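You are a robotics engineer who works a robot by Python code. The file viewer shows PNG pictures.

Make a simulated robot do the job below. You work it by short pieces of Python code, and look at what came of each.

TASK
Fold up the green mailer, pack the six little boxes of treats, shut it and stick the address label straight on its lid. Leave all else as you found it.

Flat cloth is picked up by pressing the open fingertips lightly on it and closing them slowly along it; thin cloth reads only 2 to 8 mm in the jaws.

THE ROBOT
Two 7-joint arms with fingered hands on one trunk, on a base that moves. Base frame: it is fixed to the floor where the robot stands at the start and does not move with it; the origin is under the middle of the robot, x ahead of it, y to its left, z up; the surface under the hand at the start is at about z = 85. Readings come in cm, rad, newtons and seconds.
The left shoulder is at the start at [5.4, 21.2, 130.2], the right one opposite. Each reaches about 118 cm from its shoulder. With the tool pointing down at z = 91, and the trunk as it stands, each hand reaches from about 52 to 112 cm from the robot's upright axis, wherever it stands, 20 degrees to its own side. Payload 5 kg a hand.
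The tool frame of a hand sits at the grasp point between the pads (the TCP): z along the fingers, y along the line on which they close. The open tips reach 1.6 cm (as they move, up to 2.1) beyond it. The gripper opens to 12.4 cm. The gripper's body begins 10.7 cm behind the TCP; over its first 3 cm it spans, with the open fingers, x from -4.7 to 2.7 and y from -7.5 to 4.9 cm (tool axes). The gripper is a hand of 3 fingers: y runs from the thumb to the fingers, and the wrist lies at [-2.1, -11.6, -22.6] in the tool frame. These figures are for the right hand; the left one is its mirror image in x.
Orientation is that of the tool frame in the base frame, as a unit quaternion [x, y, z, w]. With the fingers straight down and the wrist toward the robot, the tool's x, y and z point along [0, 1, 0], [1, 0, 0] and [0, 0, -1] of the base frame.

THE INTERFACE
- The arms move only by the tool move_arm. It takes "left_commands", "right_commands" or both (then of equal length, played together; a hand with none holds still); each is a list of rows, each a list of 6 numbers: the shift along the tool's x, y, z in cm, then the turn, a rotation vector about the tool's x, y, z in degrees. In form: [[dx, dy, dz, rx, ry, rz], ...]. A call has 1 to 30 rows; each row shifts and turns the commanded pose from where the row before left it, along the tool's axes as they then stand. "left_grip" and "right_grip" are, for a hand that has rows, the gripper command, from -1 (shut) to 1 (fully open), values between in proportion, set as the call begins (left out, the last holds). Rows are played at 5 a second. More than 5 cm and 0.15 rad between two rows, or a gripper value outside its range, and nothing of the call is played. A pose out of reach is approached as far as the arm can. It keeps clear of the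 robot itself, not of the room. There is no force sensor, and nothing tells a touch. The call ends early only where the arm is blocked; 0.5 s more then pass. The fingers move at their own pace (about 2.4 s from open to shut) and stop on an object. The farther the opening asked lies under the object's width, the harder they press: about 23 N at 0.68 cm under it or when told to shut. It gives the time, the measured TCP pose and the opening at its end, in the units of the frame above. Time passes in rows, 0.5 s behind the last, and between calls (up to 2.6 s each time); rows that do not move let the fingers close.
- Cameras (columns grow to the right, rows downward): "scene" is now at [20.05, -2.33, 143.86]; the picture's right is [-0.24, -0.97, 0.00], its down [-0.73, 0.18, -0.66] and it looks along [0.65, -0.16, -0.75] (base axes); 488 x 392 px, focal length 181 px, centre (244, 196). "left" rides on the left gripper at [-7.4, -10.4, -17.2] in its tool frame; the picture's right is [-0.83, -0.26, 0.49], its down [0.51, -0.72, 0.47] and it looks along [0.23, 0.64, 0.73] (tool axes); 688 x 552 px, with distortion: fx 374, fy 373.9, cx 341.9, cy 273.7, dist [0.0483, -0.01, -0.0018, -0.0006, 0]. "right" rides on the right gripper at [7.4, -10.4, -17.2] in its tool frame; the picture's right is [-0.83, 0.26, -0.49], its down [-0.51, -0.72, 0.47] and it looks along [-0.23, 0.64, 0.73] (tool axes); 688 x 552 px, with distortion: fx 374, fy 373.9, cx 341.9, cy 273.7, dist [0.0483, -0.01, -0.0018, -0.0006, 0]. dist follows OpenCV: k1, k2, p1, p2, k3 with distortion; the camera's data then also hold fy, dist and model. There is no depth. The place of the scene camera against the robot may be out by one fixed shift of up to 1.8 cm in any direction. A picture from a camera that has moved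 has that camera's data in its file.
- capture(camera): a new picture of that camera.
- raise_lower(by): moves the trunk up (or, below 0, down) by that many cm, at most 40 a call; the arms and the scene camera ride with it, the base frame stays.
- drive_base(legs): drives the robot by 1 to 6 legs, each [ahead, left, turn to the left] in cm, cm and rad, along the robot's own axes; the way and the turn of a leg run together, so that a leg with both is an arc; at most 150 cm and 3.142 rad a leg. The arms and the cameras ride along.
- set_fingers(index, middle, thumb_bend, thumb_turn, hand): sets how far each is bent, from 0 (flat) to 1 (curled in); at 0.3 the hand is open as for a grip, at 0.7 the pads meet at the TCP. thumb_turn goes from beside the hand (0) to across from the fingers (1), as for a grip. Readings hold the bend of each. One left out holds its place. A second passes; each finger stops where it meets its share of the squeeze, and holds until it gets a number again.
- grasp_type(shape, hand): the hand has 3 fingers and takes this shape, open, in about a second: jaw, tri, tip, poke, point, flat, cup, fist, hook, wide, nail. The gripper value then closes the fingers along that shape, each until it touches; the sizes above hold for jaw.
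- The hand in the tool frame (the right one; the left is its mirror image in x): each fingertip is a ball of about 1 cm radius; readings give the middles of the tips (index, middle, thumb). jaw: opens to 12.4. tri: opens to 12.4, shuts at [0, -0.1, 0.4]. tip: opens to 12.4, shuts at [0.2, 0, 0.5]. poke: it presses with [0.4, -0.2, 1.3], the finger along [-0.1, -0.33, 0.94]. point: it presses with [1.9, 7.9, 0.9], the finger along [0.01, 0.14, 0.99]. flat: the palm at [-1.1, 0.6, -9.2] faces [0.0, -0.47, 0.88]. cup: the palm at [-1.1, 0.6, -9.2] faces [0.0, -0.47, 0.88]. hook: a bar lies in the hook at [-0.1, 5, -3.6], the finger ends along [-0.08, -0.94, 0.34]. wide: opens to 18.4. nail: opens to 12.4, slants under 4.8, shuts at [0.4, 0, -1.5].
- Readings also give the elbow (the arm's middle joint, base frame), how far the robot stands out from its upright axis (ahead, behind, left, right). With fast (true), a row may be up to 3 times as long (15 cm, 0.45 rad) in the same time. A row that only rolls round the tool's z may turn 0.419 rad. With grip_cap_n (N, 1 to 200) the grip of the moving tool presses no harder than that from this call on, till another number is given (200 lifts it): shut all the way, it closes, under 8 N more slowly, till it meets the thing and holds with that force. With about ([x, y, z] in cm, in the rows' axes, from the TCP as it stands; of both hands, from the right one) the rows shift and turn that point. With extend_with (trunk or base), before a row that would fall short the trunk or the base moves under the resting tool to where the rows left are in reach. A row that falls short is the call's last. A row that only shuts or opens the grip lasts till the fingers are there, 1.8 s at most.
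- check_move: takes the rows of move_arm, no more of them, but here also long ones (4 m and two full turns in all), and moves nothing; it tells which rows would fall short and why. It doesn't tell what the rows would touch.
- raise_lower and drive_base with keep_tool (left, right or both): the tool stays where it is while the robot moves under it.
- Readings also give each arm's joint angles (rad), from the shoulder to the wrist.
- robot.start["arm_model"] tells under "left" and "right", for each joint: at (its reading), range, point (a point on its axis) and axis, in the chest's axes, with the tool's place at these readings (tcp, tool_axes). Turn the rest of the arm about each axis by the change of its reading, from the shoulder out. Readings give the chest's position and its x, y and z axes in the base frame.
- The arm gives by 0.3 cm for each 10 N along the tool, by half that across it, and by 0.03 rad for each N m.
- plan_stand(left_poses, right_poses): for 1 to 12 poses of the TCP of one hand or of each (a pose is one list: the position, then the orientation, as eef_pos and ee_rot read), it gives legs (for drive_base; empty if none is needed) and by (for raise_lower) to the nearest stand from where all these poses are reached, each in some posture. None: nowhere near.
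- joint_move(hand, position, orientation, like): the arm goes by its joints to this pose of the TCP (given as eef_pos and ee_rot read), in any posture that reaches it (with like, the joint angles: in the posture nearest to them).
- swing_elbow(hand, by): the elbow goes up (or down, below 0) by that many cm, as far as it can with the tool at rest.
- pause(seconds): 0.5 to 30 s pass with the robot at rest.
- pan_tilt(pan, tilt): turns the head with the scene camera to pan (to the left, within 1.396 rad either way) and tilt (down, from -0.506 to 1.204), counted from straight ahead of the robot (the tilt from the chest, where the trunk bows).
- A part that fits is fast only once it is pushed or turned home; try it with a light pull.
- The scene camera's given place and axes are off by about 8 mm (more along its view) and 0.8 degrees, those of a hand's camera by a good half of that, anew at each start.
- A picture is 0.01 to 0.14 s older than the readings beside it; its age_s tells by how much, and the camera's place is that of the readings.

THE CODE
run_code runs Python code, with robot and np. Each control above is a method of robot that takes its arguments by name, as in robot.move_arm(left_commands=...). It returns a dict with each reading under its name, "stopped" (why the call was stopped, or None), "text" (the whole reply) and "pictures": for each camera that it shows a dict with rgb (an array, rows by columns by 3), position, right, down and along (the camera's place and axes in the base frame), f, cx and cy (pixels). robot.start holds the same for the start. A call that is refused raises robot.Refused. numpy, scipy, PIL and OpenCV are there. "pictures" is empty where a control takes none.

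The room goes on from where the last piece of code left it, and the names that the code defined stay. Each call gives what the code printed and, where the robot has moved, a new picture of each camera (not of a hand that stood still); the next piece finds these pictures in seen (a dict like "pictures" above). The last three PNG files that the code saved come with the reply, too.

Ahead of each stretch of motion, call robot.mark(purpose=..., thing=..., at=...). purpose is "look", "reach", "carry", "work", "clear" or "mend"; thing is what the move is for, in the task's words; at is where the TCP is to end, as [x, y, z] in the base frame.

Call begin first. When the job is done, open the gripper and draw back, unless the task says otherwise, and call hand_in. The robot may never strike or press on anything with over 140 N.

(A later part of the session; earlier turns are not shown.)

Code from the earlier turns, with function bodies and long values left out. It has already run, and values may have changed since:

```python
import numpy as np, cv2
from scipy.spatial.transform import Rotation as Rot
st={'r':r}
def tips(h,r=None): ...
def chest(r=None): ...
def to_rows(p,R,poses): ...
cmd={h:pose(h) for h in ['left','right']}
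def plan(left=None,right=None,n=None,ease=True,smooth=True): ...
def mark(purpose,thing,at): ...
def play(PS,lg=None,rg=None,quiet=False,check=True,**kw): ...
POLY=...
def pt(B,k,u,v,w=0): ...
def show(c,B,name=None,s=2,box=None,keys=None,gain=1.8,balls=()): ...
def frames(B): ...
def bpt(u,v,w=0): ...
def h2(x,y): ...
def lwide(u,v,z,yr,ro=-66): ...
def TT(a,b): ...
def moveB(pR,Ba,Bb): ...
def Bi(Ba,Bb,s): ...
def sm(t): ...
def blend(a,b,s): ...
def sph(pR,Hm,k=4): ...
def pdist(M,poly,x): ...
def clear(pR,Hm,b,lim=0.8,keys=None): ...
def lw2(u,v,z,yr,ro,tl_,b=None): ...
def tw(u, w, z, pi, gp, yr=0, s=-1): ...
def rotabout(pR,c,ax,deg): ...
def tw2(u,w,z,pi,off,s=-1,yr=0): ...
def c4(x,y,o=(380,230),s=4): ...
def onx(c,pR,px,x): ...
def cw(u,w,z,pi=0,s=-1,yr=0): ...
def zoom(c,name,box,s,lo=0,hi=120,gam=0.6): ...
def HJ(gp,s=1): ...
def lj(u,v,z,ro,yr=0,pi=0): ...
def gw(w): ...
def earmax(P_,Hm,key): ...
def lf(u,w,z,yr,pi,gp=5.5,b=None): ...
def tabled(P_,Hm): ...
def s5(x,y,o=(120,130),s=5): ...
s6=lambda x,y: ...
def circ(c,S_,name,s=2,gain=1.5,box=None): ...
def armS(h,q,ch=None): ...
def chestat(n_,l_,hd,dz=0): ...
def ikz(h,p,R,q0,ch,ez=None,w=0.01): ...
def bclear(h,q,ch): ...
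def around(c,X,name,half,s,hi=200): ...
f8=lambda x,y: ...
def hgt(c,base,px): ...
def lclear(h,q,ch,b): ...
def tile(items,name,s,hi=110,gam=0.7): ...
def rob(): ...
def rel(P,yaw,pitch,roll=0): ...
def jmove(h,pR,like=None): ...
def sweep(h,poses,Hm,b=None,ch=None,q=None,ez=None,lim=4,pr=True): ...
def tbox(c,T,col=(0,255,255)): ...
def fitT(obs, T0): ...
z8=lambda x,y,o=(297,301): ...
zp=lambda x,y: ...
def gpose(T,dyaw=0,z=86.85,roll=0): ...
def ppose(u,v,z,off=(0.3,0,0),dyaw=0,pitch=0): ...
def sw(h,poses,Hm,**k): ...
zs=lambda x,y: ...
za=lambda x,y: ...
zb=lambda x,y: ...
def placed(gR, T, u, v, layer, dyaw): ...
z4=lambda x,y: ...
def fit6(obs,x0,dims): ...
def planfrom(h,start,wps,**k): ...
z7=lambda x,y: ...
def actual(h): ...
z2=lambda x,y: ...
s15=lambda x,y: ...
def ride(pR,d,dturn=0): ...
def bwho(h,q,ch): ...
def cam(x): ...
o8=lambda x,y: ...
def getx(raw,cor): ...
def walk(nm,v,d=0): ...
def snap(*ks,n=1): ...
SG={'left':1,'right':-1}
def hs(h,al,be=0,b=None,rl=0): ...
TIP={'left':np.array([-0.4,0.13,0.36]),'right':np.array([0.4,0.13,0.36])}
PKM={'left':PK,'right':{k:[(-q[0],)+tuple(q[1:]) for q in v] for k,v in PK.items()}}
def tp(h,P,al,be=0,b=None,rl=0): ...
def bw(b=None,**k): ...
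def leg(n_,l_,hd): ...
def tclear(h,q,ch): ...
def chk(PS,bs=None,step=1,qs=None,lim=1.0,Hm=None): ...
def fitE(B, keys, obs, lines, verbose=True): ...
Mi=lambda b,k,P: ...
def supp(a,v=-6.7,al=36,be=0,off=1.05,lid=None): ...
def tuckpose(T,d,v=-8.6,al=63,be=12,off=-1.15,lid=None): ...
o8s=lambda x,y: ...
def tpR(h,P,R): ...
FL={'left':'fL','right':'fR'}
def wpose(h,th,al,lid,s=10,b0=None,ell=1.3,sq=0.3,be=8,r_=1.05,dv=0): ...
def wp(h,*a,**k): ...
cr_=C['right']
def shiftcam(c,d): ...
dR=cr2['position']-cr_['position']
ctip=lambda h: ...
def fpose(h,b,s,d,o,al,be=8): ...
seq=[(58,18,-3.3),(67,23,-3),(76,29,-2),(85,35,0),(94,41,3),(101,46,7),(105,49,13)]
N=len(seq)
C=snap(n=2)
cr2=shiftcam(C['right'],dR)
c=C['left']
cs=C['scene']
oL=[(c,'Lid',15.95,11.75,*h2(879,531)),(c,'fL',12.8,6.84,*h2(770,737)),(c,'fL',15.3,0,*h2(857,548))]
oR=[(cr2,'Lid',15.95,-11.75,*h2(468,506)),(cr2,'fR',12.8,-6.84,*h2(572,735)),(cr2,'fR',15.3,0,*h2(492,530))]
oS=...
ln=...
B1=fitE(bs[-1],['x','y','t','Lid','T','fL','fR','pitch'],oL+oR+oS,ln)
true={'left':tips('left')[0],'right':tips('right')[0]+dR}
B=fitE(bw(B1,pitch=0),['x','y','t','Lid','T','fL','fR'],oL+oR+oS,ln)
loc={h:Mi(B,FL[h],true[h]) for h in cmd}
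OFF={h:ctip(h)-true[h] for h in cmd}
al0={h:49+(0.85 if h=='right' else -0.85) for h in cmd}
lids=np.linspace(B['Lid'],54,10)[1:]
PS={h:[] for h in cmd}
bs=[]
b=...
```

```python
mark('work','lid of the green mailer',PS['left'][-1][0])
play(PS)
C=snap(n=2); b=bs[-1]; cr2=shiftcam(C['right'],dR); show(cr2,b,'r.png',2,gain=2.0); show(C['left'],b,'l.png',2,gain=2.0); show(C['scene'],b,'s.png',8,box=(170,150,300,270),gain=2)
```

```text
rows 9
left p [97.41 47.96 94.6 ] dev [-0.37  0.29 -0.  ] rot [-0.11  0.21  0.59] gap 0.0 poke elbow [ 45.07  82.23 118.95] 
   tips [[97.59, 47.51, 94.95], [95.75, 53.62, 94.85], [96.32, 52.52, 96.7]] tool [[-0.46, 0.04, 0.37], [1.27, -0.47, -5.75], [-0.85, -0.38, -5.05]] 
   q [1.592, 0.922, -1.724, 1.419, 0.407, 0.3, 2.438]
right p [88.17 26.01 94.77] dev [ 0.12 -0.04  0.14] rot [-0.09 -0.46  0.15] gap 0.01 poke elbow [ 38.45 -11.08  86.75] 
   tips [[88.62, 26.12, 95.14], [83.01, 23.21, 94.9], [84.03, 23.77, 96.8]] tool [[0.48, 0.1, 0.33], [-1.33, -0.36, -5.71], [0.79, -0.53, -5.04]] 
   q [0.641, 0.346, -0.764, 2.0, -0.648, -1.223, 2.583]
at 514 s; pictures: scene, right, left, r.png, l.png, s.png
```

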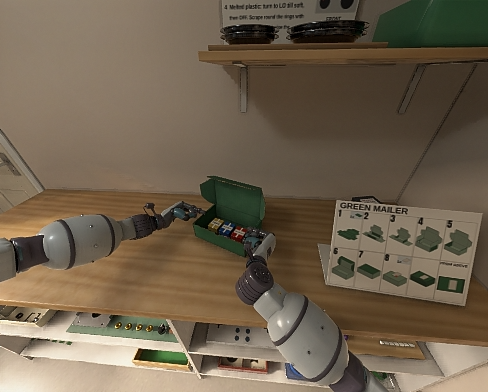

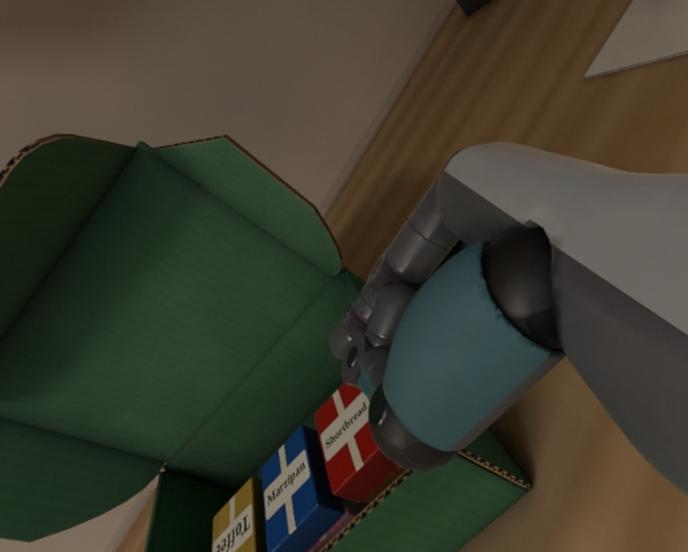

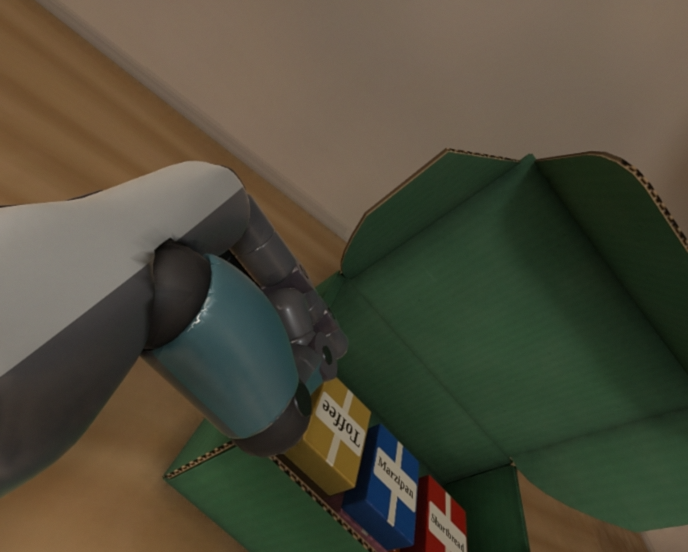

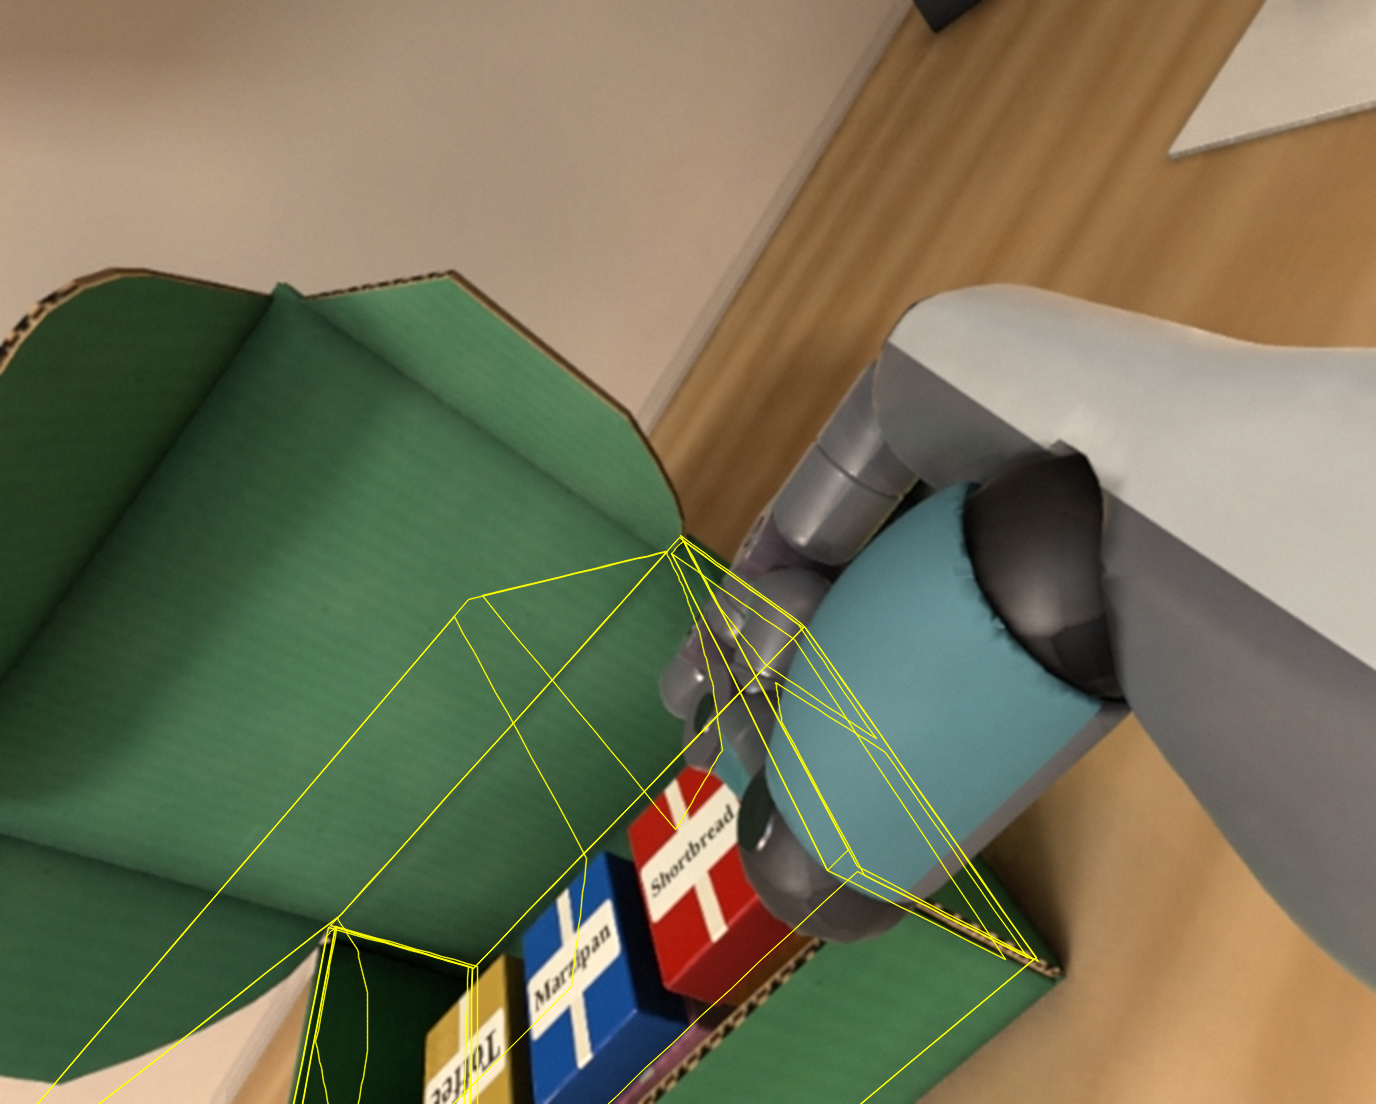

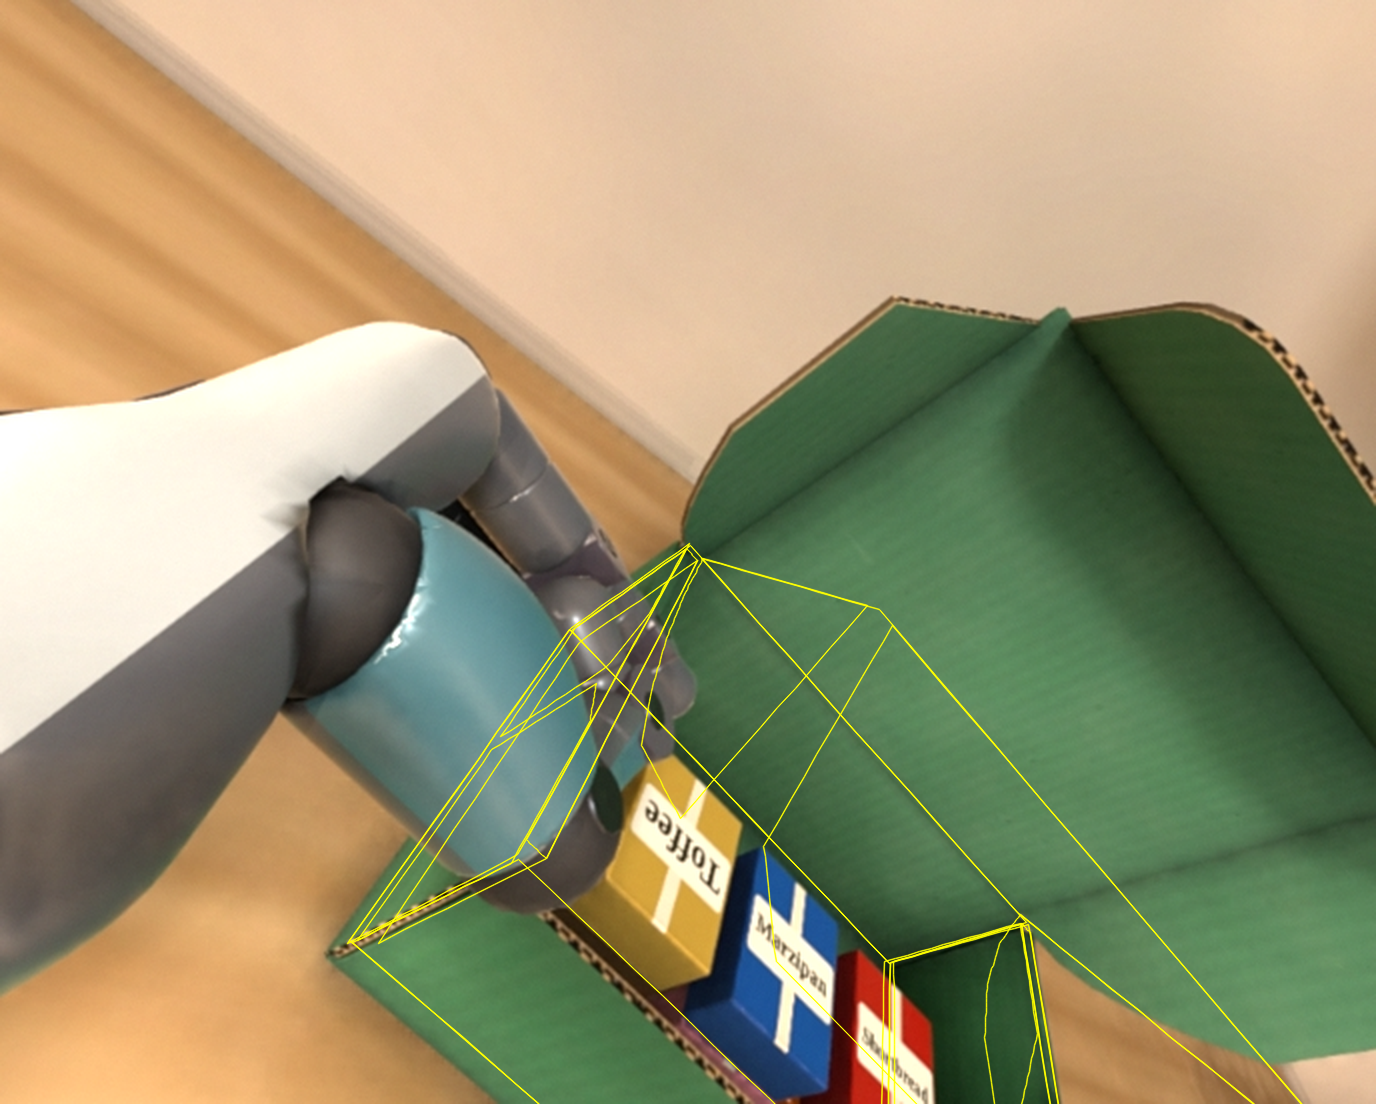

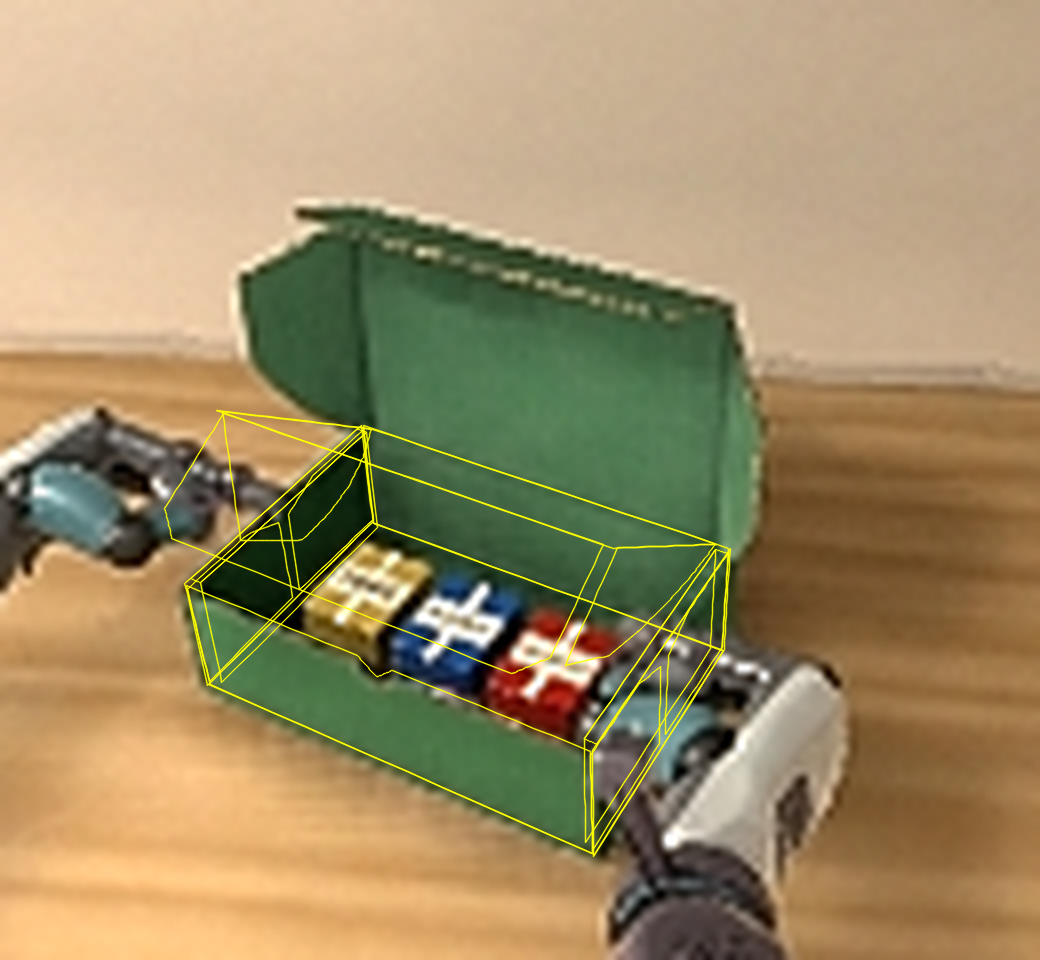

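```python
c=C['left']; cs=C['scene']
oL=[(c,'Lid',15.95,11.75,*h2(1064,308)),(c,'fL',12.8,6.84,*h2(893,297)),(c,'fL',6.9,6.84,*h2(730,430)),(c,'F',0,12.85,*h2(326,954)),(c,'Lid',0,-11.75,*h2(1022,918))]
oR=[(cr2,'Lid',15.95,-11.75,*h2(281,282)),(cr2,'fR',12.8,-6.84,*h2(452,271)),(cr2,'fR',6.9,-6.84,*h2(630,412)),(cr2,'F',0,-12.85,*h2(1064,974)),(cr2,'Lid',0,11.75,*h2(333,925))]
oS=[(cs,'F',-7.9,12.85,*o8s(184,590))]
ln=[(c,'T',(7.15,-9),(7.15,9),[h2(1310,390),h2(1370,478)]),(cr2,'T',(7.15,-9),(7.15,9),[h2(10,345)])]
B=fitE(bw(Lid=4,fL=52,fR=52),['x','y','t','Lid','T','fL','fR'],oL+oR+oS,ln)
u_=frames(B)['base'][:3,0]; v_=frames(B)['base'][:3,1]
def hv(h,al,be,b=None):
    b=b or B; vv=frames(b)['base'][:3,1]
    return Rot.from_rotvec(vv*np.radians(be)).as_matrix()@hs(h,al,0,b)
print((hv('left',55,30)@[2.1,-11.6,-22.6]))
OFF={'left':np.array([0.37,-0.45,0.0]),'right':np.array([0.3,-0.03,-0.36])}
def fp(h,b,s,d,o,al,be):
    p,R=tpR(h,pt(b,FL[h],s,SG[h]*d,-o),hv(h,al,be,b)); return (p+OFF[h],R)
S0,D0,AL=12.2,3.2,62
W={}
for h in cmd:
    W[h]=[tpR(h,bpt(-2.0,SG[h]*16,12),hv(h,57,21)),tpR(h,bpt(1.2,SG[h]*19,17),hv(h,60,30)),fp(h,B,S0,D0+1.2,2.6,AL,37),fp(h,B,S0,D0+0.5,1.2,AL,38)]
PS=plan(**W); N0=len(PS['left']); bs=[B]*N0
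for i,t_ in enumerate((60,69,78,87,96)):
    b=bw(fL=t_,fR=t_); bs.append(b)
    for h in cmd: PS[h].append(fp(h,b,S0,D0+0.5*(1-(i+1)/5),0.95,AL,38))
for i,lid in enumerate(np.linspace(B['Lid'],58,8)[1:]):
    b=bw(fL=96,fR=96,Lid=lid); bs.append(b)
    for h in cmd: PS[h].append(fp(h,b,S0,D0,0.95,AL,38-(i+1)/7*24))
qs=chk(PS,bs,lim=1.3)
```

```text
{'x': 94.21, 'y': 36.44, 't': -23.36, 'Lid': -0.1, 'T': 66.37, 'fL': 50.81, 'fR': 51.39} res [-0.7  1.   1.5 -0.2  0.4 -0.9  0.9  0.5 -1.8  2.4  1.7  2.6  1.   0.   0.9  1.2 -3.3 -0.   2.1  1.5 -1.4 -0.1 -0.8 -0.3  1.1]
[-14.12  19.02   9.41]
0 hh 28.4  | l e0.0 el[ 46.  82. 122.] q5 0.4 q6 2.6 bd 56 tb 7 {} | r e0.0 el[ 37. -12.  87.] q5 -1.2 q6 2.6 bd 16 tb 5 {}
1 hh 33.4  | l e0.0 el[ 47.  82. 125.] q5 0.4 q6 2.8 bd 59 tb 8 {} | r e0.0 el[ 36. -14.  87.] q5 -1.2 q6 2.6 bd 14 tb 6 {}
2 hh 38.5  | l e0.0 el[ 50.  79. 131.] q5 0.5 q6 3.0 bd 60 tb 11 {} | r e0.0 el[ 38. -16.  89.] q5 -1.3 q6 2.6 bd 11 tb 9 {}
3 hh 39.2  | l e0.8 el[ 54.  75. 136.] q5 0.6 q6 3.0 bd 60 tb 13 {} | r e0.0 el[ 41. -16.  90.] q5 -1.4 q6 2.5 bd 10 tb 11 {}
4 hh 35.6  | l e2.5 el[ 56.  73. 137.] q5 0.6 q6 3.0 bd 57 tb 15 {} | r e0.0 el[ 45. -15.  92.] q5 -1.4 q6 2.5 bd 9 tb 9 {}
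5 hh 31.4  | l e3.0 el[ 56.  73. 138.] q5 0.6 q6 3.0 bd 55 tb 15 {'fL:i0.00': 0.25, 'fL:t1.00': 0.92} | r e0.0 el[ 46. -14.  92.] q5 -1.4 q6 2.5 bd 11 tb 8 {'fR:i0.00': 0.27, 'fR:t1.00': 0.72}
6 hh 30.1  | l e2.8 el[ 56.  73. 138.] q5 0.5 q6 3.0 bd 54 tb 15 {'fL:i0.00': -0.09, 'fL:t1.00': 1.03} | r e0.0 el[ 47. -13.  92.] q5 -1.4 q6 2.5 bd 11 tb 7 {'fR:i0.00': -0.02, 'fR:t1.00': 0.87}
7 hh 29.2  | l e2.7 el[ 56.  73. 138.] q5 0.5 q6 3.0 bd 54 tb 15 {'fL:i0.00': -0.19} | r e0.0 el[ 47. -13.  92.] q5 -1.4 q6 2.5 bd 12 tb 7 {'fR:i0.00': -0.06, 'fR:t1.00': 1.23}
8 hh 28.2  | l e2.6 el[ 55.  73. 138.] q5 0.5 q6 3.0 bd 53 tb 15 {'fL:i0.00': -0.28} | r e0.0 el[ 47. -12.  92.] q5 -1.4 q6 2.5 bd 12 tb 7 {'fR:i0.00': -0.1}
9 hh 27.2  | l e2.6 el[ 55.  73. 139.] q5 0.5 q6 3.0 bd 53 tb 15 {'fL:i0.00': -0.37} | r e0.0 el[ 47. -12.  92.] q5 -1.4 q6 2.5 bd 13 tb 7 {'fR:i0.00': -0.14}
10 hh 26.2  | l e2.5 el[ 55.  73. 139.] q5 0.5 q6 3.0 bd 53 tb 15 {'fL:i0.00': -0.45} | r e0.0 el[ 47. -11.  92.] q5 -1.4 q6 2.5 bd 14 tb 7 {'fR:i0.00': -0.18}
11 hh 26.5  | l e1.1 el[ 55.  74. 139.] q5 0.5 q6 3.0 bd 53 tb 14 {'fL:i0.00': -0.45} | r e0.0 el[ 46. -12.  91.] q5 -1.4 q6 2.5 bd 14 tb 8 {'fR:i0.00': -0.18}
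12 hh 26.8  | l e0.0 el[ 54.  75. 138.] q5 0.5 q6 2.9 bd 54 tb 14 {'fL:i0.00': -0.45} | r e0.0 el[ 44. -12.  90.] q5 -1.4 q6 2.5 bd 15 tb 9 {'fR:i0.00': -0.17}
13 hh 26.8  | l e0.0 el[ 52.  77. 136.] q5 0.5 q6 2.8 bd 54 tb 13 {'fL:i0.00': -0.45} | r e0.0 el[ 43. -12.  89.] q5 -1.3 q6 2.6 bd 15 tb 9 {'fR:i0.00': -0.17}
14 hh 26.8  | l e0.0 el[ 51.  79. 133.] q5 0.5 q6 2.7 bd 55 tb 12 {'fL:i0.00': -0.45} | r e0.0 el[ 41. -13.  88.] q5 -1.3 q6 2.6 bd 16 tb 8 {'fR:i0.00': -0.16}
15 hh 26.8  | l e0.0 el[ 50.  80. 131.] q5 0.5 q6 2.6 bd 55 tb 11 {'fL:i0.00': -0.44} | r e0.0 el[ 39. -13.  88.] q5 -1.2 q6 2.6 bd 16 tb 7 {'fR:i0.00': -0.15}
16 hh 26.8  | l e0.0 el[ 49.  81. 128.] q5 0.5 q6 2.5 bd 56 tb 9 {'fL:i0.00': -0.43} | r e0.0 el[ 38. -13.  87.] q5 -1.2 q6 2.7 bd 17 tb 5 {'fR:i0.00': -0.14}
17 hh 26.8  | l e0.0 el[ 48.  81. 126.] q5 0.6 q6 2.4 bd 56 tb 8 {'fL:i0.00': -0.43} | r e0.0 el[ 36. -13.  87.] q5 -1.1 q6 2.7 bd 17 tb 4 {'fR:i0.00': -0.14}
at 514 s; pictures: none, as the robot has not moved
```

```python
def cg(h,b,s0,ov,al,be,off=1.1): return tpR(h,pt(b,'Lid',s0,SG[h]*(11.75-ov),-off),hv(h,al,be,b))
def flapangle(h,pR,b):
    S_=[(n,x,r_) for n,x,r_ in sph(pR,PKM[h]) if n[0]=='t' or n[0]=='m']
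    for t_ in np.arange(140,30,-1.0):
        M=frames(bw(b,fL=t_,fR=t_))[FL[h]]; d=min((pdist(M,POLY[FL[h]],x)-r_,n,Mi(bw(b,fL=t_,fR=t_),FL[h],x)[:2].round(1)) for n,x,r_ in S_)
        if d[0]<0: return t_,d[1],d[2]
    return None
for al in (50,58,66):
  for be in (0,25,45):
    for ov in (1.0,1.8):
        b=bw(fL=100,fR=100); pR=cg('left',b,7.5,ov,al,be)
        print(al,be,ov,flapangle('left',pR,b),clear(pR,PKM['left'],b,1.0,['Lid','T','SL','s1L','K']))
```

```text
50 0 1.0 (np.float64(106.0), 't1.00', array([7.6, 3.1])) {'Lid:i0.50': -0.21}
50 0 1.8 (np.float64(119.0), 't1.00', array([7.6, 3.2])) {'Lid:i1.00': -0.36}
50 25 1.0 (np.float64(109.0), 't1.00', array([9.5, 2.6])) {'Lid:i0.50': -0.17}
50 25 1.8 (np.float64(124.0), 't1.00', array([9.5, 2.6])) {'Lid:i1.00': -0.29}
50 45 1.0 (np.float64(120.0), 't1.00', array([10.8,  1.5])) {'Lid:i0.50': -0.11, 'Lid:t1.00': 0.68}
50 45 1.8 (np.float64(140.0), 't1.00', array([10.8,  1.6])) {'Lid:i1.00': -0.2, 'Lid:t0.75': 0.54}
58 0 1.0 (np.float64(96.0), 't1.00', array([7.6, 3. ])) {'Lid:i0.50': -0.06}
58 0 1.8 (np.float64(111.0), 't1.00', array([7.6, 2.9])) {'Lid:i0.75': -0.09}
58 25 1.0 (np.float64(97.0), 't1.00', array([9.4, 2.6])) {'Lid:i0.50': -0.03}
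58 25 1.8 (np.float64(115.0), 't1.00', array([9.4, 2.4])) {'Lid:i0.75': -0.06}
58 45 1.0 (np.float64(101.0), 't1.00', array([10.6,  1.6])) {'Lid:i0.50': -0.0, 'Lid:t1.00': 0.73}
58 45 1.8 (np.float64(130.0), 't1.00', array([10.6,  1.3])) {'Lid:i0.75': -0.02, 'Lid:t0.75': 0.47}
66 0 1.0 (np.float64(85.0), 't1.00', array([7.6, 3. ])) {'Lid:i0.00': 0.01}
66 0 1.8 (np.float64(101.0), 't1.00', array([7.6, 2.6])) {'Lid:i0.00': 0.01}
66 25 1.0 (np.float64(84.0), 't1.00', array([9.3, 2.6])) {'Lid:i0.00': 0.02}
66 25 1.8 (np.float64(104.0), 't1.00', array([9.3, 2.1])) {'Lid:i0.00': 0.02}
66 45 1.0 (np.float64(81.0), 't2.00', array([12.3,  4.7])) {'Lid:i0.00': 0.02, 'Lid:t1.00': 0.9}
66 45 1.8 (np.float64(113.0), 't1.00', array([10.4,  1.2])) {'Lid:i0.00': 0.02, 'Lid:t1.00': 0.42}
at 514 s; pictures: none, as the robot has not moved
```

```python
S0,D0,AL,BE=13.0,2.6,52,27
W={}
for h in cmd:
    W[h]=[tpR(h,bpt(-2.2,SG[h]*15.5,12.5),hv(h,55,20)),tpR(h,bpt(0.8,SG[h]*18.5,18),hv(h,53,24)),fp(h,B,S0,D0+1.4,2.6,AL,BE),fp(h,B,S0,D0+0.6,1.3,AL,BE)]
PS=plan(**W); N0=len(PS['left']); bs=[B]*N0
for i,t_ in enumerate((58,67,76,85,92)):
    b=bw(fL=t_,fR=t_); bs.append(b)
    for h in cmd: PS[h].append(fp(h,b,S0,D0+0.6*(1-(i+1)/5),1.05,AL,BE))
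N1=len(bs)
for i,lid in enumerate(np.linspace(B['Lid'],58,5)[1:]):
    b=bw(fL=92,fR=92,Lid=lid); bs.append(b)
    for h in cmd: PS[h].append(fp(h,b,S0,D0,1.05,AL+4*(i+1)/4,BE-(i+1)/4*16))
qs=chk(PS,bs,lim=1.3)
```

```text
0 hh 28.1  | l e0.0 el[ 45.  82. 122.] q5 0.3 q6 2.6 bd 56 tb 7 {} | r e0.0 el[ 37. -12.  87.] q5 -1.3 q6 2.6 bd 16 tb 5 {}
1 hh 32.2  | l e0.0 el[ 46.  83. 125.] q5 0.4 q6 2.7 bd 58 tb 9 {} | r e0.0 el[ 36. -12.  87.] q5 -1.3 q6 2.6 bd 14 tb 7 {}
2 hh 36.1  | l e0.0 el[ 47.  82. 129.] q5 0.4 q6 2.9 bd 59 tb 13 {} | r e0.0 el[ 38. -13.  88.] q5 -1.4 q6 2.5 bd 12 tb 9 {}
3 hh 36.3  | l e0.0 el[ 50.  80. 133.] q5 0.4 q6 3.0 bd 59 tb 15 {} | r e0.0 el[ 41. -12.  89.] q5 -1.4 q6 2.5 bd 12 tb 10 {'fR:i0.00': 1.02}
4 hh 33.0  | l e0.0 el[ 53.  76. 135.] q5 0.4 q6 3.0 bd 56 tb 17 {} | r e0.0 el[ 45. -11.  90.] q5 -1.5 q6 2.5 bd 11 tb 8 {}
5 hh 28.7  | l e0.0 el[ 53.  76. 136.] q5 0.3 q6 3.0 bd 54 tb 17 {'fL:i0.00': 0.35, 'fL:t1.00': 0.77} | r e0.0 el[46. -9. 90.] q5 -1.5 q6 2.5 bd 12 tb 7 {'fR:i0.00': 0.36, 'fR:t1.00': 0.51}
6 hh 27.7  | l e0.0 el[ 53.  76. 136.] q5 0.3 q6 2.9 bd 53 tb 17 {'fL:i0.00': 0.02, 'fL:t1.00': 0.79} | r e0.0 el[46. -9. 90.] q5 -1.5 q6 2.5 bd 13 tb 7 {'fR:i0.00': 0.09, 'fR:t1.00': 0.54}
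7 hh 26.9  | l e0.0 el[ 53.  77. 136.] q5 0.3 q6 2.9 bd 53 tb 17 {'fL:i0.00': -0.07, 'fL:t1.00': 0.94} | r e0.0 el[46. -9. 90.] q5 -1.5 q6 2.5 bd 13 tb 7 {'fR:i0.00': 0.05, 'fR:t1.00': 0.74}
8 hh 26.1  | l e0.0 el[ 53.  77. 136.] q5 0.3 q6 2.9 bd 53 tb 17 {'fL:i0.00': -0.16, 'fL:t1.00': 1.18} | r e0.0 el[46. -8. 90.] q5 -1.5 q6 2.5 bd 14 tb 7 {'fR:i0.00': 0.01, 'fR:t1.00': 1.07}
9 hh 25.3  | l e0.0 el[ 53.  77. 136.] q5 0.3 q6 2.9 bd 52 tb 17 {'Lid:i0.00': 1.23, 'fL:i0.00': -0.25} | r e0.0 el[46. -8. 90.] q5 -1.5 q6 2.5 bd 14 tb 7 {'fR:i0.00': -0.03}
10 hh 24.6  | l e0.0 el[ 53.  77. 136.] q5 0.2 q6 2.9 bd 52 tb 17 {'Lid:i0.00': 1.12, 'fL:i0.00': -0.31} | r e0.0 el[47. -8. 90.] q5 -1.5 q6 2.5 bd 15 tb 7 {'fR:i0.00': -0.06}
11 hh 24.9  | l e0.0 el[ 49.  80. 132.] q5 0.2 q6 2.8 bd 53 tb 16 {'Lid:i0.00': 1.13, 'fL:i0.00': -0.31} | r e0.0 el[44. -8. 89.] q5 -1.4 q6 2.5 bd 16 tb 8 {'fR:i0.00': -0.06}
12 hh 25.2  | l e0.0 el[ 47.  83. 128.] q5 0.3 q6 2.6 bd 54 tb 14 {'Lid:i0.00': 1.17, 'fL:i0.00': -0.31} | r e0.0 el[41. -9. 88.] q5 -1.4 q6 2.6 bd 17 tb 8 {'fR:i0.00': -0.06}
13 hh 25.5  | l e0.0 el[ 44.  84. 124.] q5 0.3 q6 2.5 bd 55 tb 12 {'Lid:i0.00': 1.24, 'fL:i0.00': -0.31} | r e0.0 el[ 39. -11.  87.] q5 -1.3 q6 2.6 bd 17 tb 6 {'fR:i0.00': -0.05}
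14 hh 25.8  | l e0.0 el[ 43.  84. 120.] q5 0.4 q6 2.4 bd 55 tb 9 {'fL:i0.00': -0.31} | r e0.0 el[ 37. -12.  87.] q5 -1.2 q6 2.7 bd 18 tb 4 {'fR:i0.00': -0.05}
at 514 s; pictures: none, as the robot has not moved
```

```python
def mk(S0,D0,AL,BE):
    W={}
    for h in cmd:
        W[h]=[tpR(h,bpt(-2.2,SG[h]*15.8,12.5),hv(h,55,18)),tpR(h,bpt(0.6,SG[h]*19,17.5),hv(h,53,BE-3)),fp(h,B,S0,D0+1.4,2.7,AL,BE),fp(h,B,S0,D0+0.6,1.3,AL,BE)]
    PS=plan(**W); N0=len(PS['left']); bs=[B]*N0
    for i,t_ in enumerate((58,67,76,85,92)):
        b=bw(fL=t_,fR=t_); bs.append(b)
        for h in cmd: PS[h].append(fp(h,b,S0,D0+0.6*(1-(i+1)/5),1.05,AL,BE))
    return PS,bs
AL,BE=53,24
PS,bs=mk(S0,D0,AL,BE)
for ez in (108,100):
    q=np.array(st['r']['left_joint angles'])
    for z_ in np.linspace(119,ez,6): q,e=ikz('left',*cmd['left'],q,chest(),z_)
    print(ez,q,tclear('left',q,chest()))
    qs=chk({'left':PS['left']},bs,lim=1.3,step=2,qs={'left':q,'right':np.array(st['r']['right_joint angles'])})
```

```text
108 [ 1.35  0.9  -1.35  1.4  -0.26  0.3   2.95] 6.704372052449466
0 hh 26.4  | l e0.0 el[ 43.  83. 116.] q5 0.3 q6 3.0 bd 57 tb 8 {}
2 hh 31.5  | l e0.0 el[ 46.  83. 126.] q5 0.4 q6 3.0 bd 60 tb 13 {}
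4 hh 32.0  | l e0.0 el[ 53.  77. 132.] q5 0.4 q6 3.0 bd 56 tb 17 {}
6 hh 29.4  | l e0.0 el[ 52.  78. 133.] q5 0.3 q6 2.9 bd 54 tb 17 {'fL:i0.00': 0.02, 'fL:t1.00': 0.63}
8 hh 28.6  | l e0.0 el[ 52.  78. 133.] q5 0.3 q6 2.9 bd 53 tb 17 {'fL:i0.00': -0.16, 'fL:t1.00': 1.08}
10 hh 27.9  | l e0.0 el[ 52.  78. 133.] q5 0.3 q6 2.9 bd 52 tb 17 {'Lid:i0.00': 1.12, 'fL:i0.00': -0.31}
100 [ 1.33  0.9  -1.32  1.4  -0.28  0.31  2.95] 6.656583176305583
0 hh 26.4  | l e0.0 el[ 43.  83. 116.] q5 0.3 q6 3.0 bd 57 tb 8 {}
2 hh 31.5  | l e0.0 el[ 46.  83. 126.] q5 0.4 q6 3.0 bd 60 tb 13 {}
4 hh 32.0  | l e0.0 el[ 53.  77. 132.] q5 0.4 q6 3.0 bd 56 tb 17 {}
6 hh 29.4  | l e0.0 el[ 52.  78. 133.] q5 0.3 q6 2.9 bd 54 tb 17 {'fL:i0.00': 0.02, 'fL:t1.00': 0.63}
8 hh 28.6  | l e0.0 el[ 52.  78. 133.] q5 0.3 q6 2.9 bd 53 tb 17 {'fL:i0.00': -0.16, 'fL:t1.00': 1.08}
10 hh 27.9  | l e0.0 el[ 52.  78. 133.] q5 0.3 q6 2.9 bd 52 tb 17 {'Lid:i0.00': 1.12, 'fL:i0.00': -0.31}
at 514 s; pictures: none, as the robot has not moved
```

```python
t=robot.check_move(left_commands=to_rows(*cmd['left'],PS['left']),right_commands=to_rows(*cmd['right'],PS['right']))['text']; print(t[:200])
mark('mend','side flaps of the green mailer lid',PS['left'][-1][0])
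play(PS)
C=snap(n=2); b=bs[-1]; cr2=shiftcam(C['right'],dR); show(cr2,b,'r.png',2,gain=2.0); show(C['left'],b,'l.png',2,gain=2.0); show(C['scene'],b,'s.png',8,box=(170,150,300,270),gain=2)
```

```text
every row is in reach
left fingertips at the last pose, as now bent (base frame): [[113.6, 12.0, 106.1], [113.2, 18.4, 106.2], [113.8, 17.1, 108.0]]
right fingertips at the last pose, as now bent (bas
rows 11
left p [104.39  46.29 105.88] dev [-0.27  0.58  0.02] rot [-0.14 -0.22  0.81] gap 0.0 poke elbow [ 51.51  78.5  133.14] 
   tips [[104.67, 45.88, 106.2], [102.33, 51.81, 106.26], [103.34, 50.85, 108.0]] tool [[-0.46, 0.04, 0.37], [1.27, -0.47, -5.75], [-0.85, -0.38, -5.05]] 
   q [2.07, 0.785, -2.183, 1.395, 0.511, 0.248, 2.843]
right p [ 94.36  22.18 105.66] dev [ 0.08 -0.19  0.22] rot [ 0.17 -0.42 -0.08] gap 0.01 poke elbow [45.85 -8.71 89.9 ] 
   tips [[94.88, 22.23, 105.89], [89.01, 19.76, 105.91], [90.32, 19.76, 107.72]] tool [[0.39, 0.11, 0.4], [-1.33, -0.36, -5.71], [0.8, -0.38, -5.06]] 
   q [0.813, 0.302, -0.602, 2.04, -0.335, -1.41, 2.494]
at 516 s; pictures: scene, right, left, r.png, l.png, s.png
```

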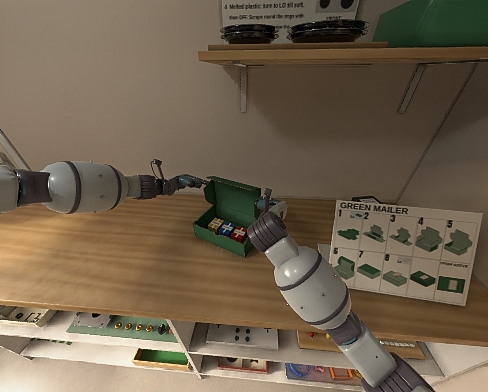

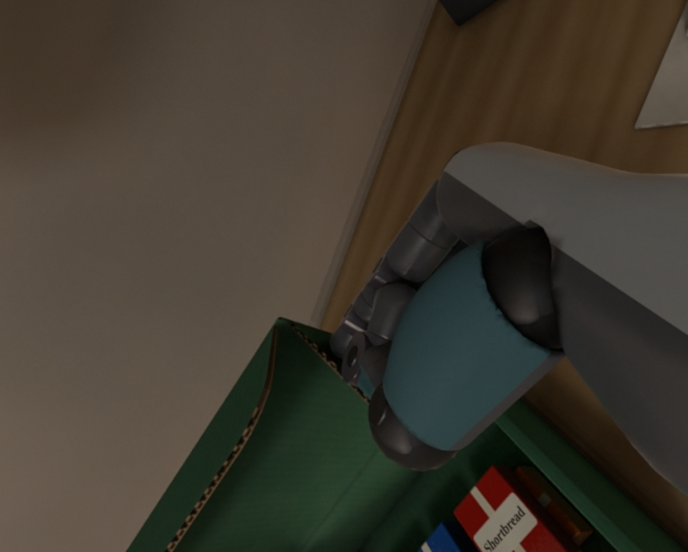

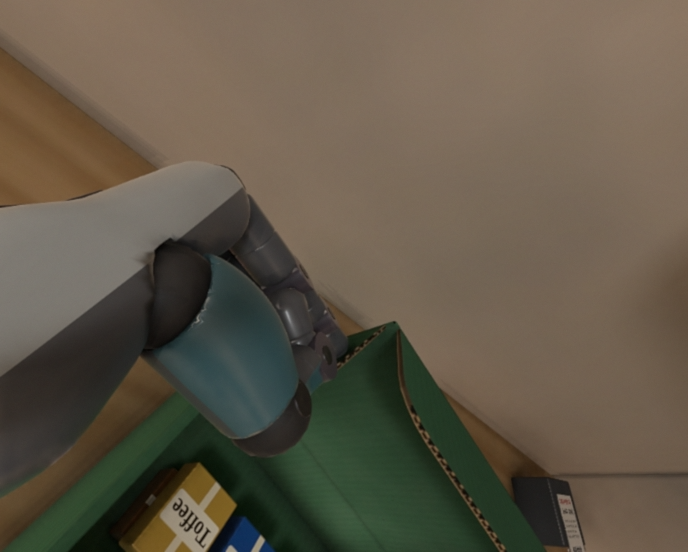

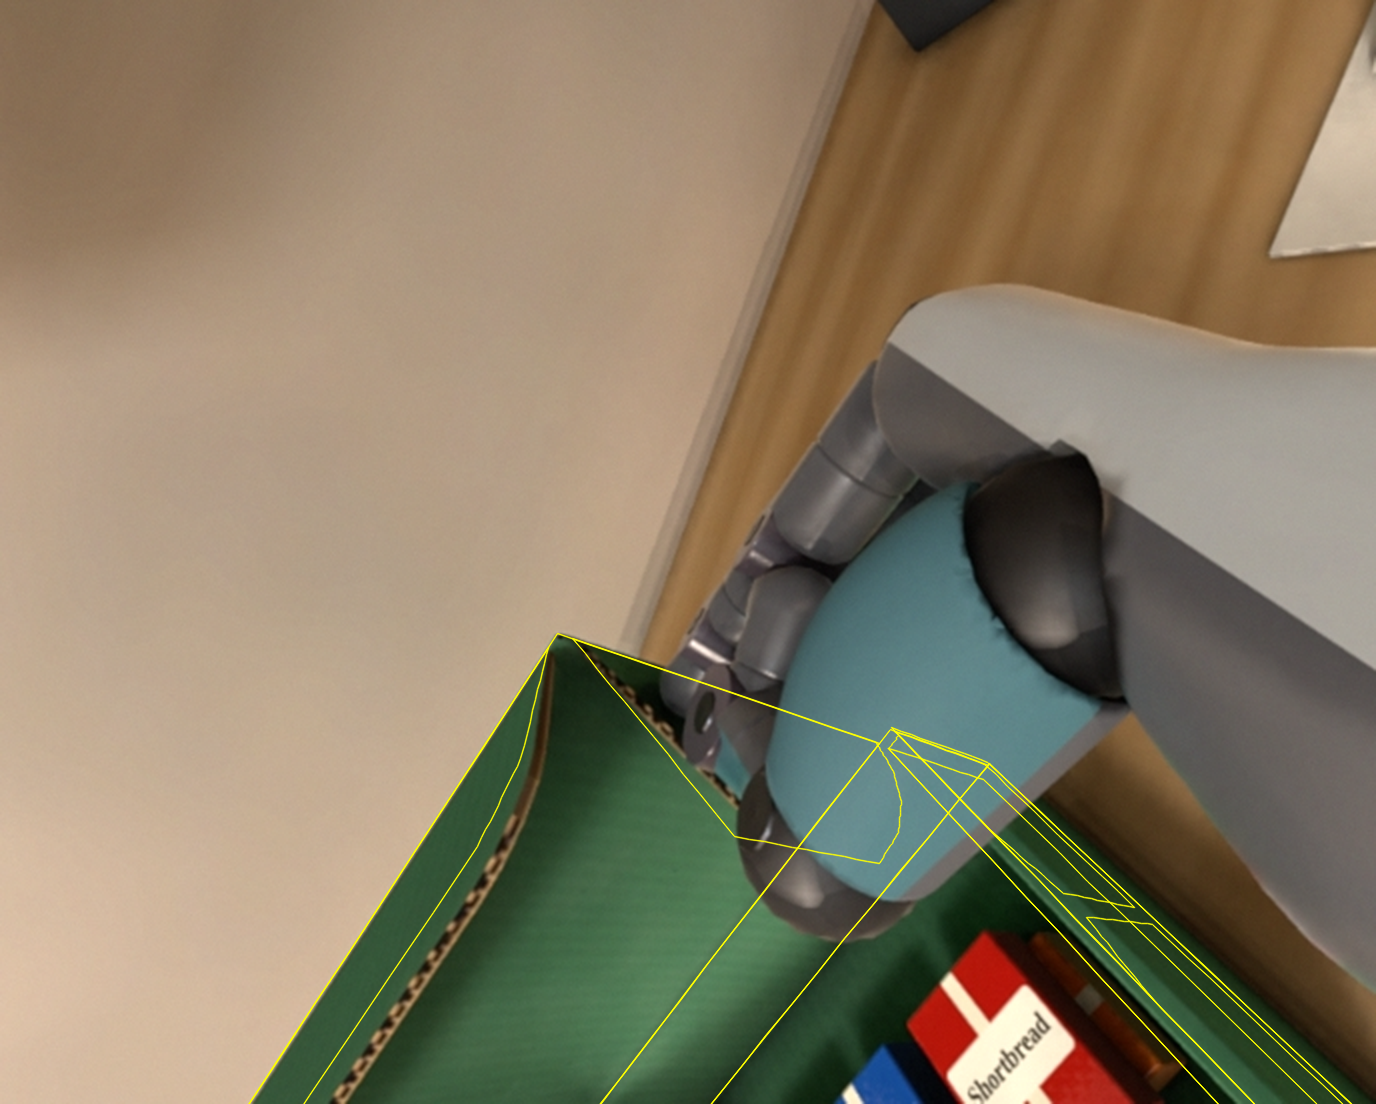

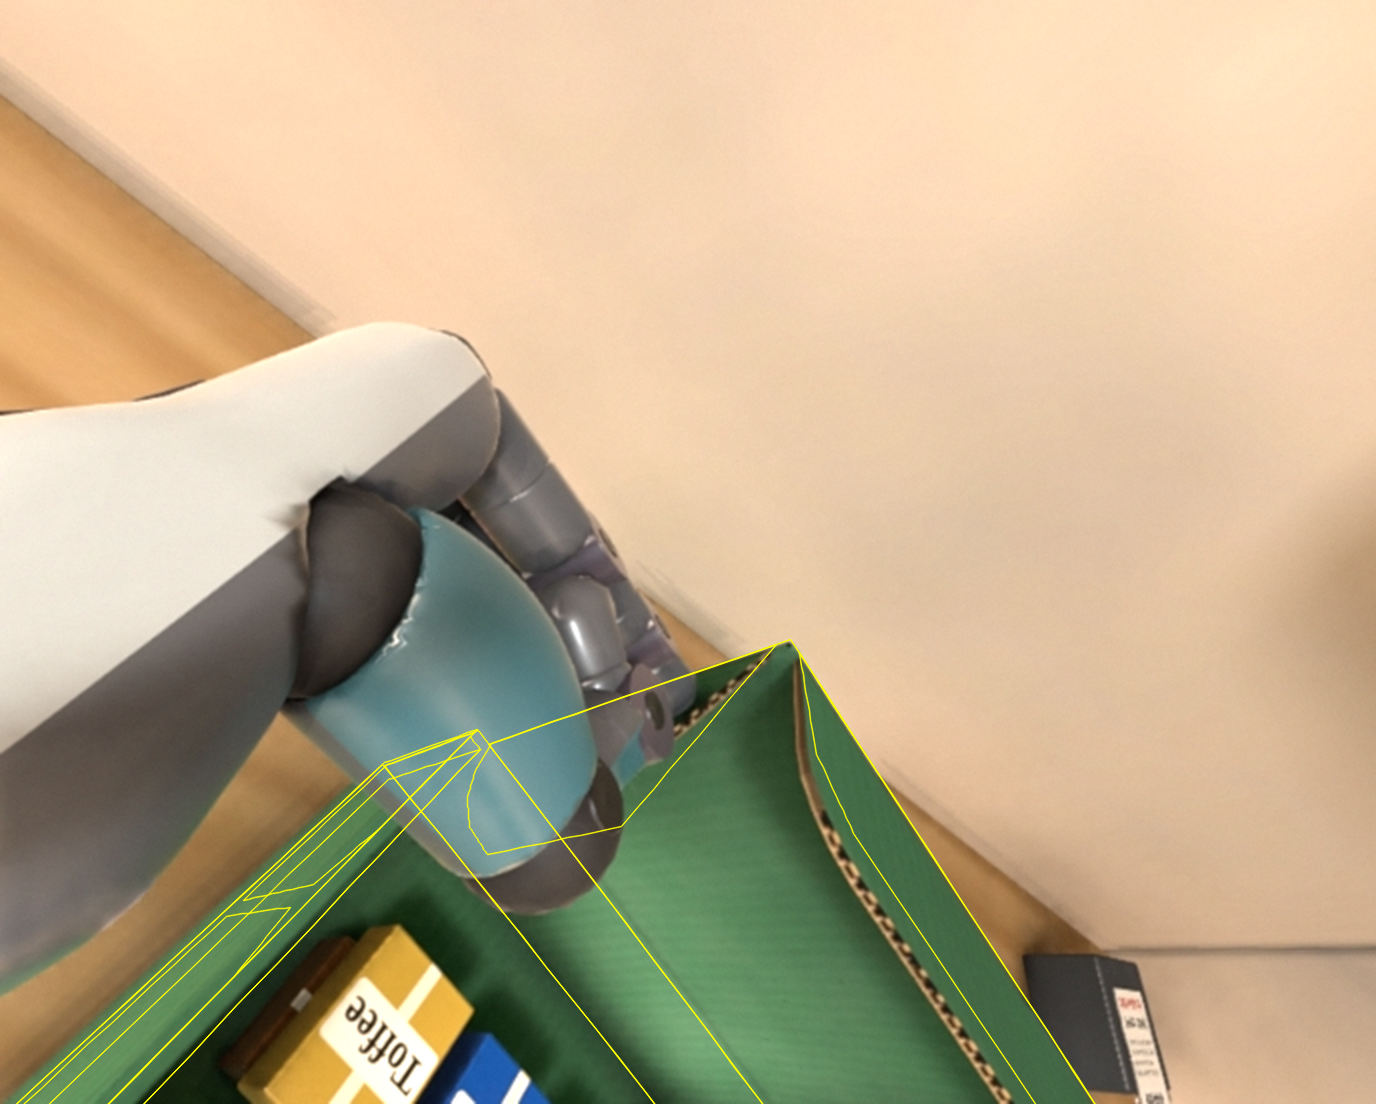

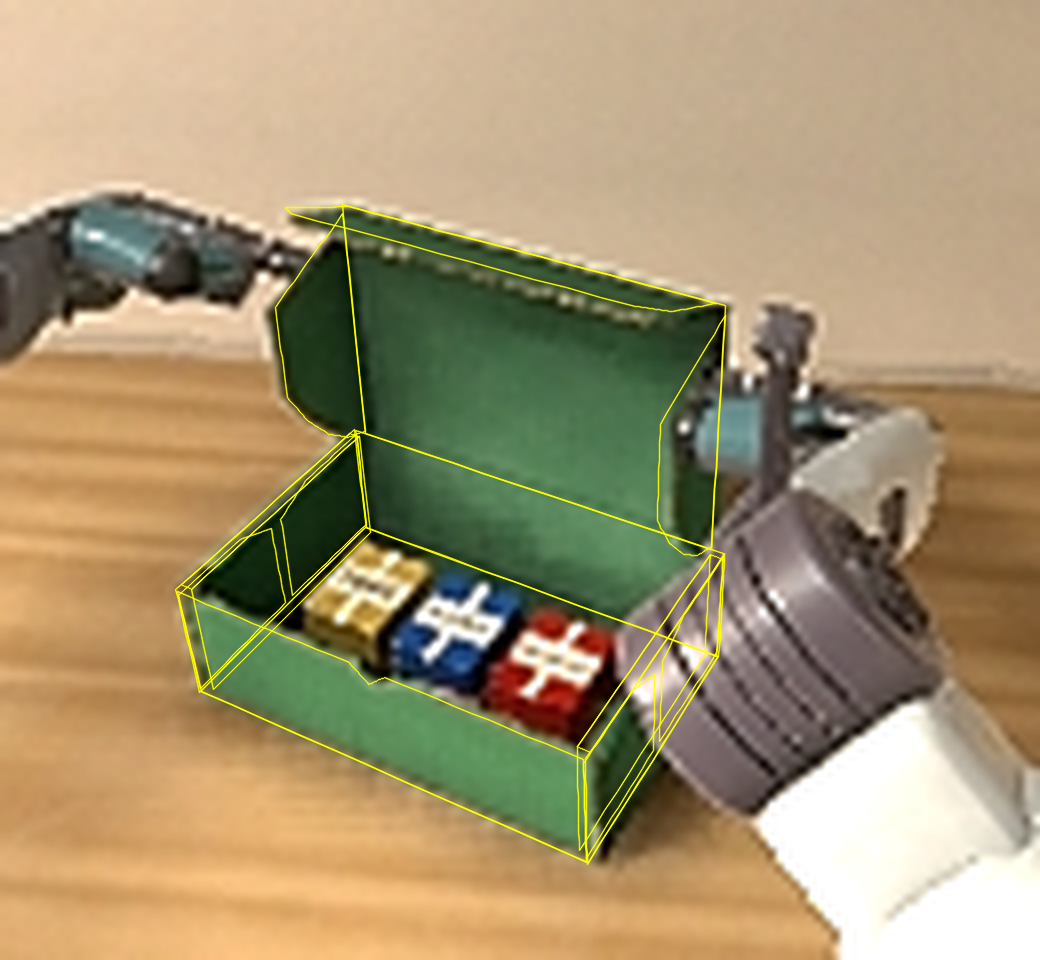

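```python
c=C['left']; cs=C['scene']
zoom(c,'l.png',(310,300,420,400),10,hi=90); zoom(cr2,'r.png',(260,300,390,420),10,hi=90)
oL=[(c,'Lid',15.95,11.75,*h2(790,641))]
oR=[(cr2,'Lid',15.95,-11.75,*h2(559,634))]
oS=[(cs,'fL',12.8,6.84,*o8s(269,308)),(cs,'fR',6.9,-6.84,*o8s(672,522))]
ln=[(c,'T',(7.15,-9),(7.15,9),[h2(850,875),h2(1000,1090)]),(cr2,'T',(7.15,-9),(7.15,9),[h2(490,870),h2(345,1095)]),(c,'T',(0,-9),(0,9),[h2(1090,1095)]),(cr2,'T',(0,-9),(0,9),[h2(253,1100)]),(c,'Lid',(0,-9),(0,9),[h2(630,925),h2(750,1085)]),(cr2,'Lid',(0,-9),(0,9),[h2(730,935),h2(610,1090)]),(c,'fL',(15.3,0),(12.8,6.84),[h2(740,678),h2(682,731)]),(cr2,'fR',(15.3,0),(12.8,-6.84),[h2(620,680),h2(738,800)])]
B1=fitE(bs[-1],['x','y','t','Lid','T','fL','fR'],oL+oR+oS,ln)
true={'left':tips('left')[0],'right':tips('right')[0]+dR}
print({h:Mi(B1,FL[h],true[h]) for h in cmd})
```

```text
{'x': 94.25, 'y': 36.36, 't': -23.15, 'Lid': 0.53, 'T': 69.58, 'fL': 84.5, 'fR': 86.34} res [ 1.2  0.5 -1.8 -0.4 -0.9 -0.3 -0.2  0.5 -0.4  0.5  1.  -1.5  0.7  0.4  0.4 -0.2 -0.5  0.2  0.4  0.  -1.4  0.3]
{'left': array([13.13,  2.6 , -0.85]), 'right': array([13.04, -2.55, -0.94])}
at 516 s; pictures: l.png, r.png
```

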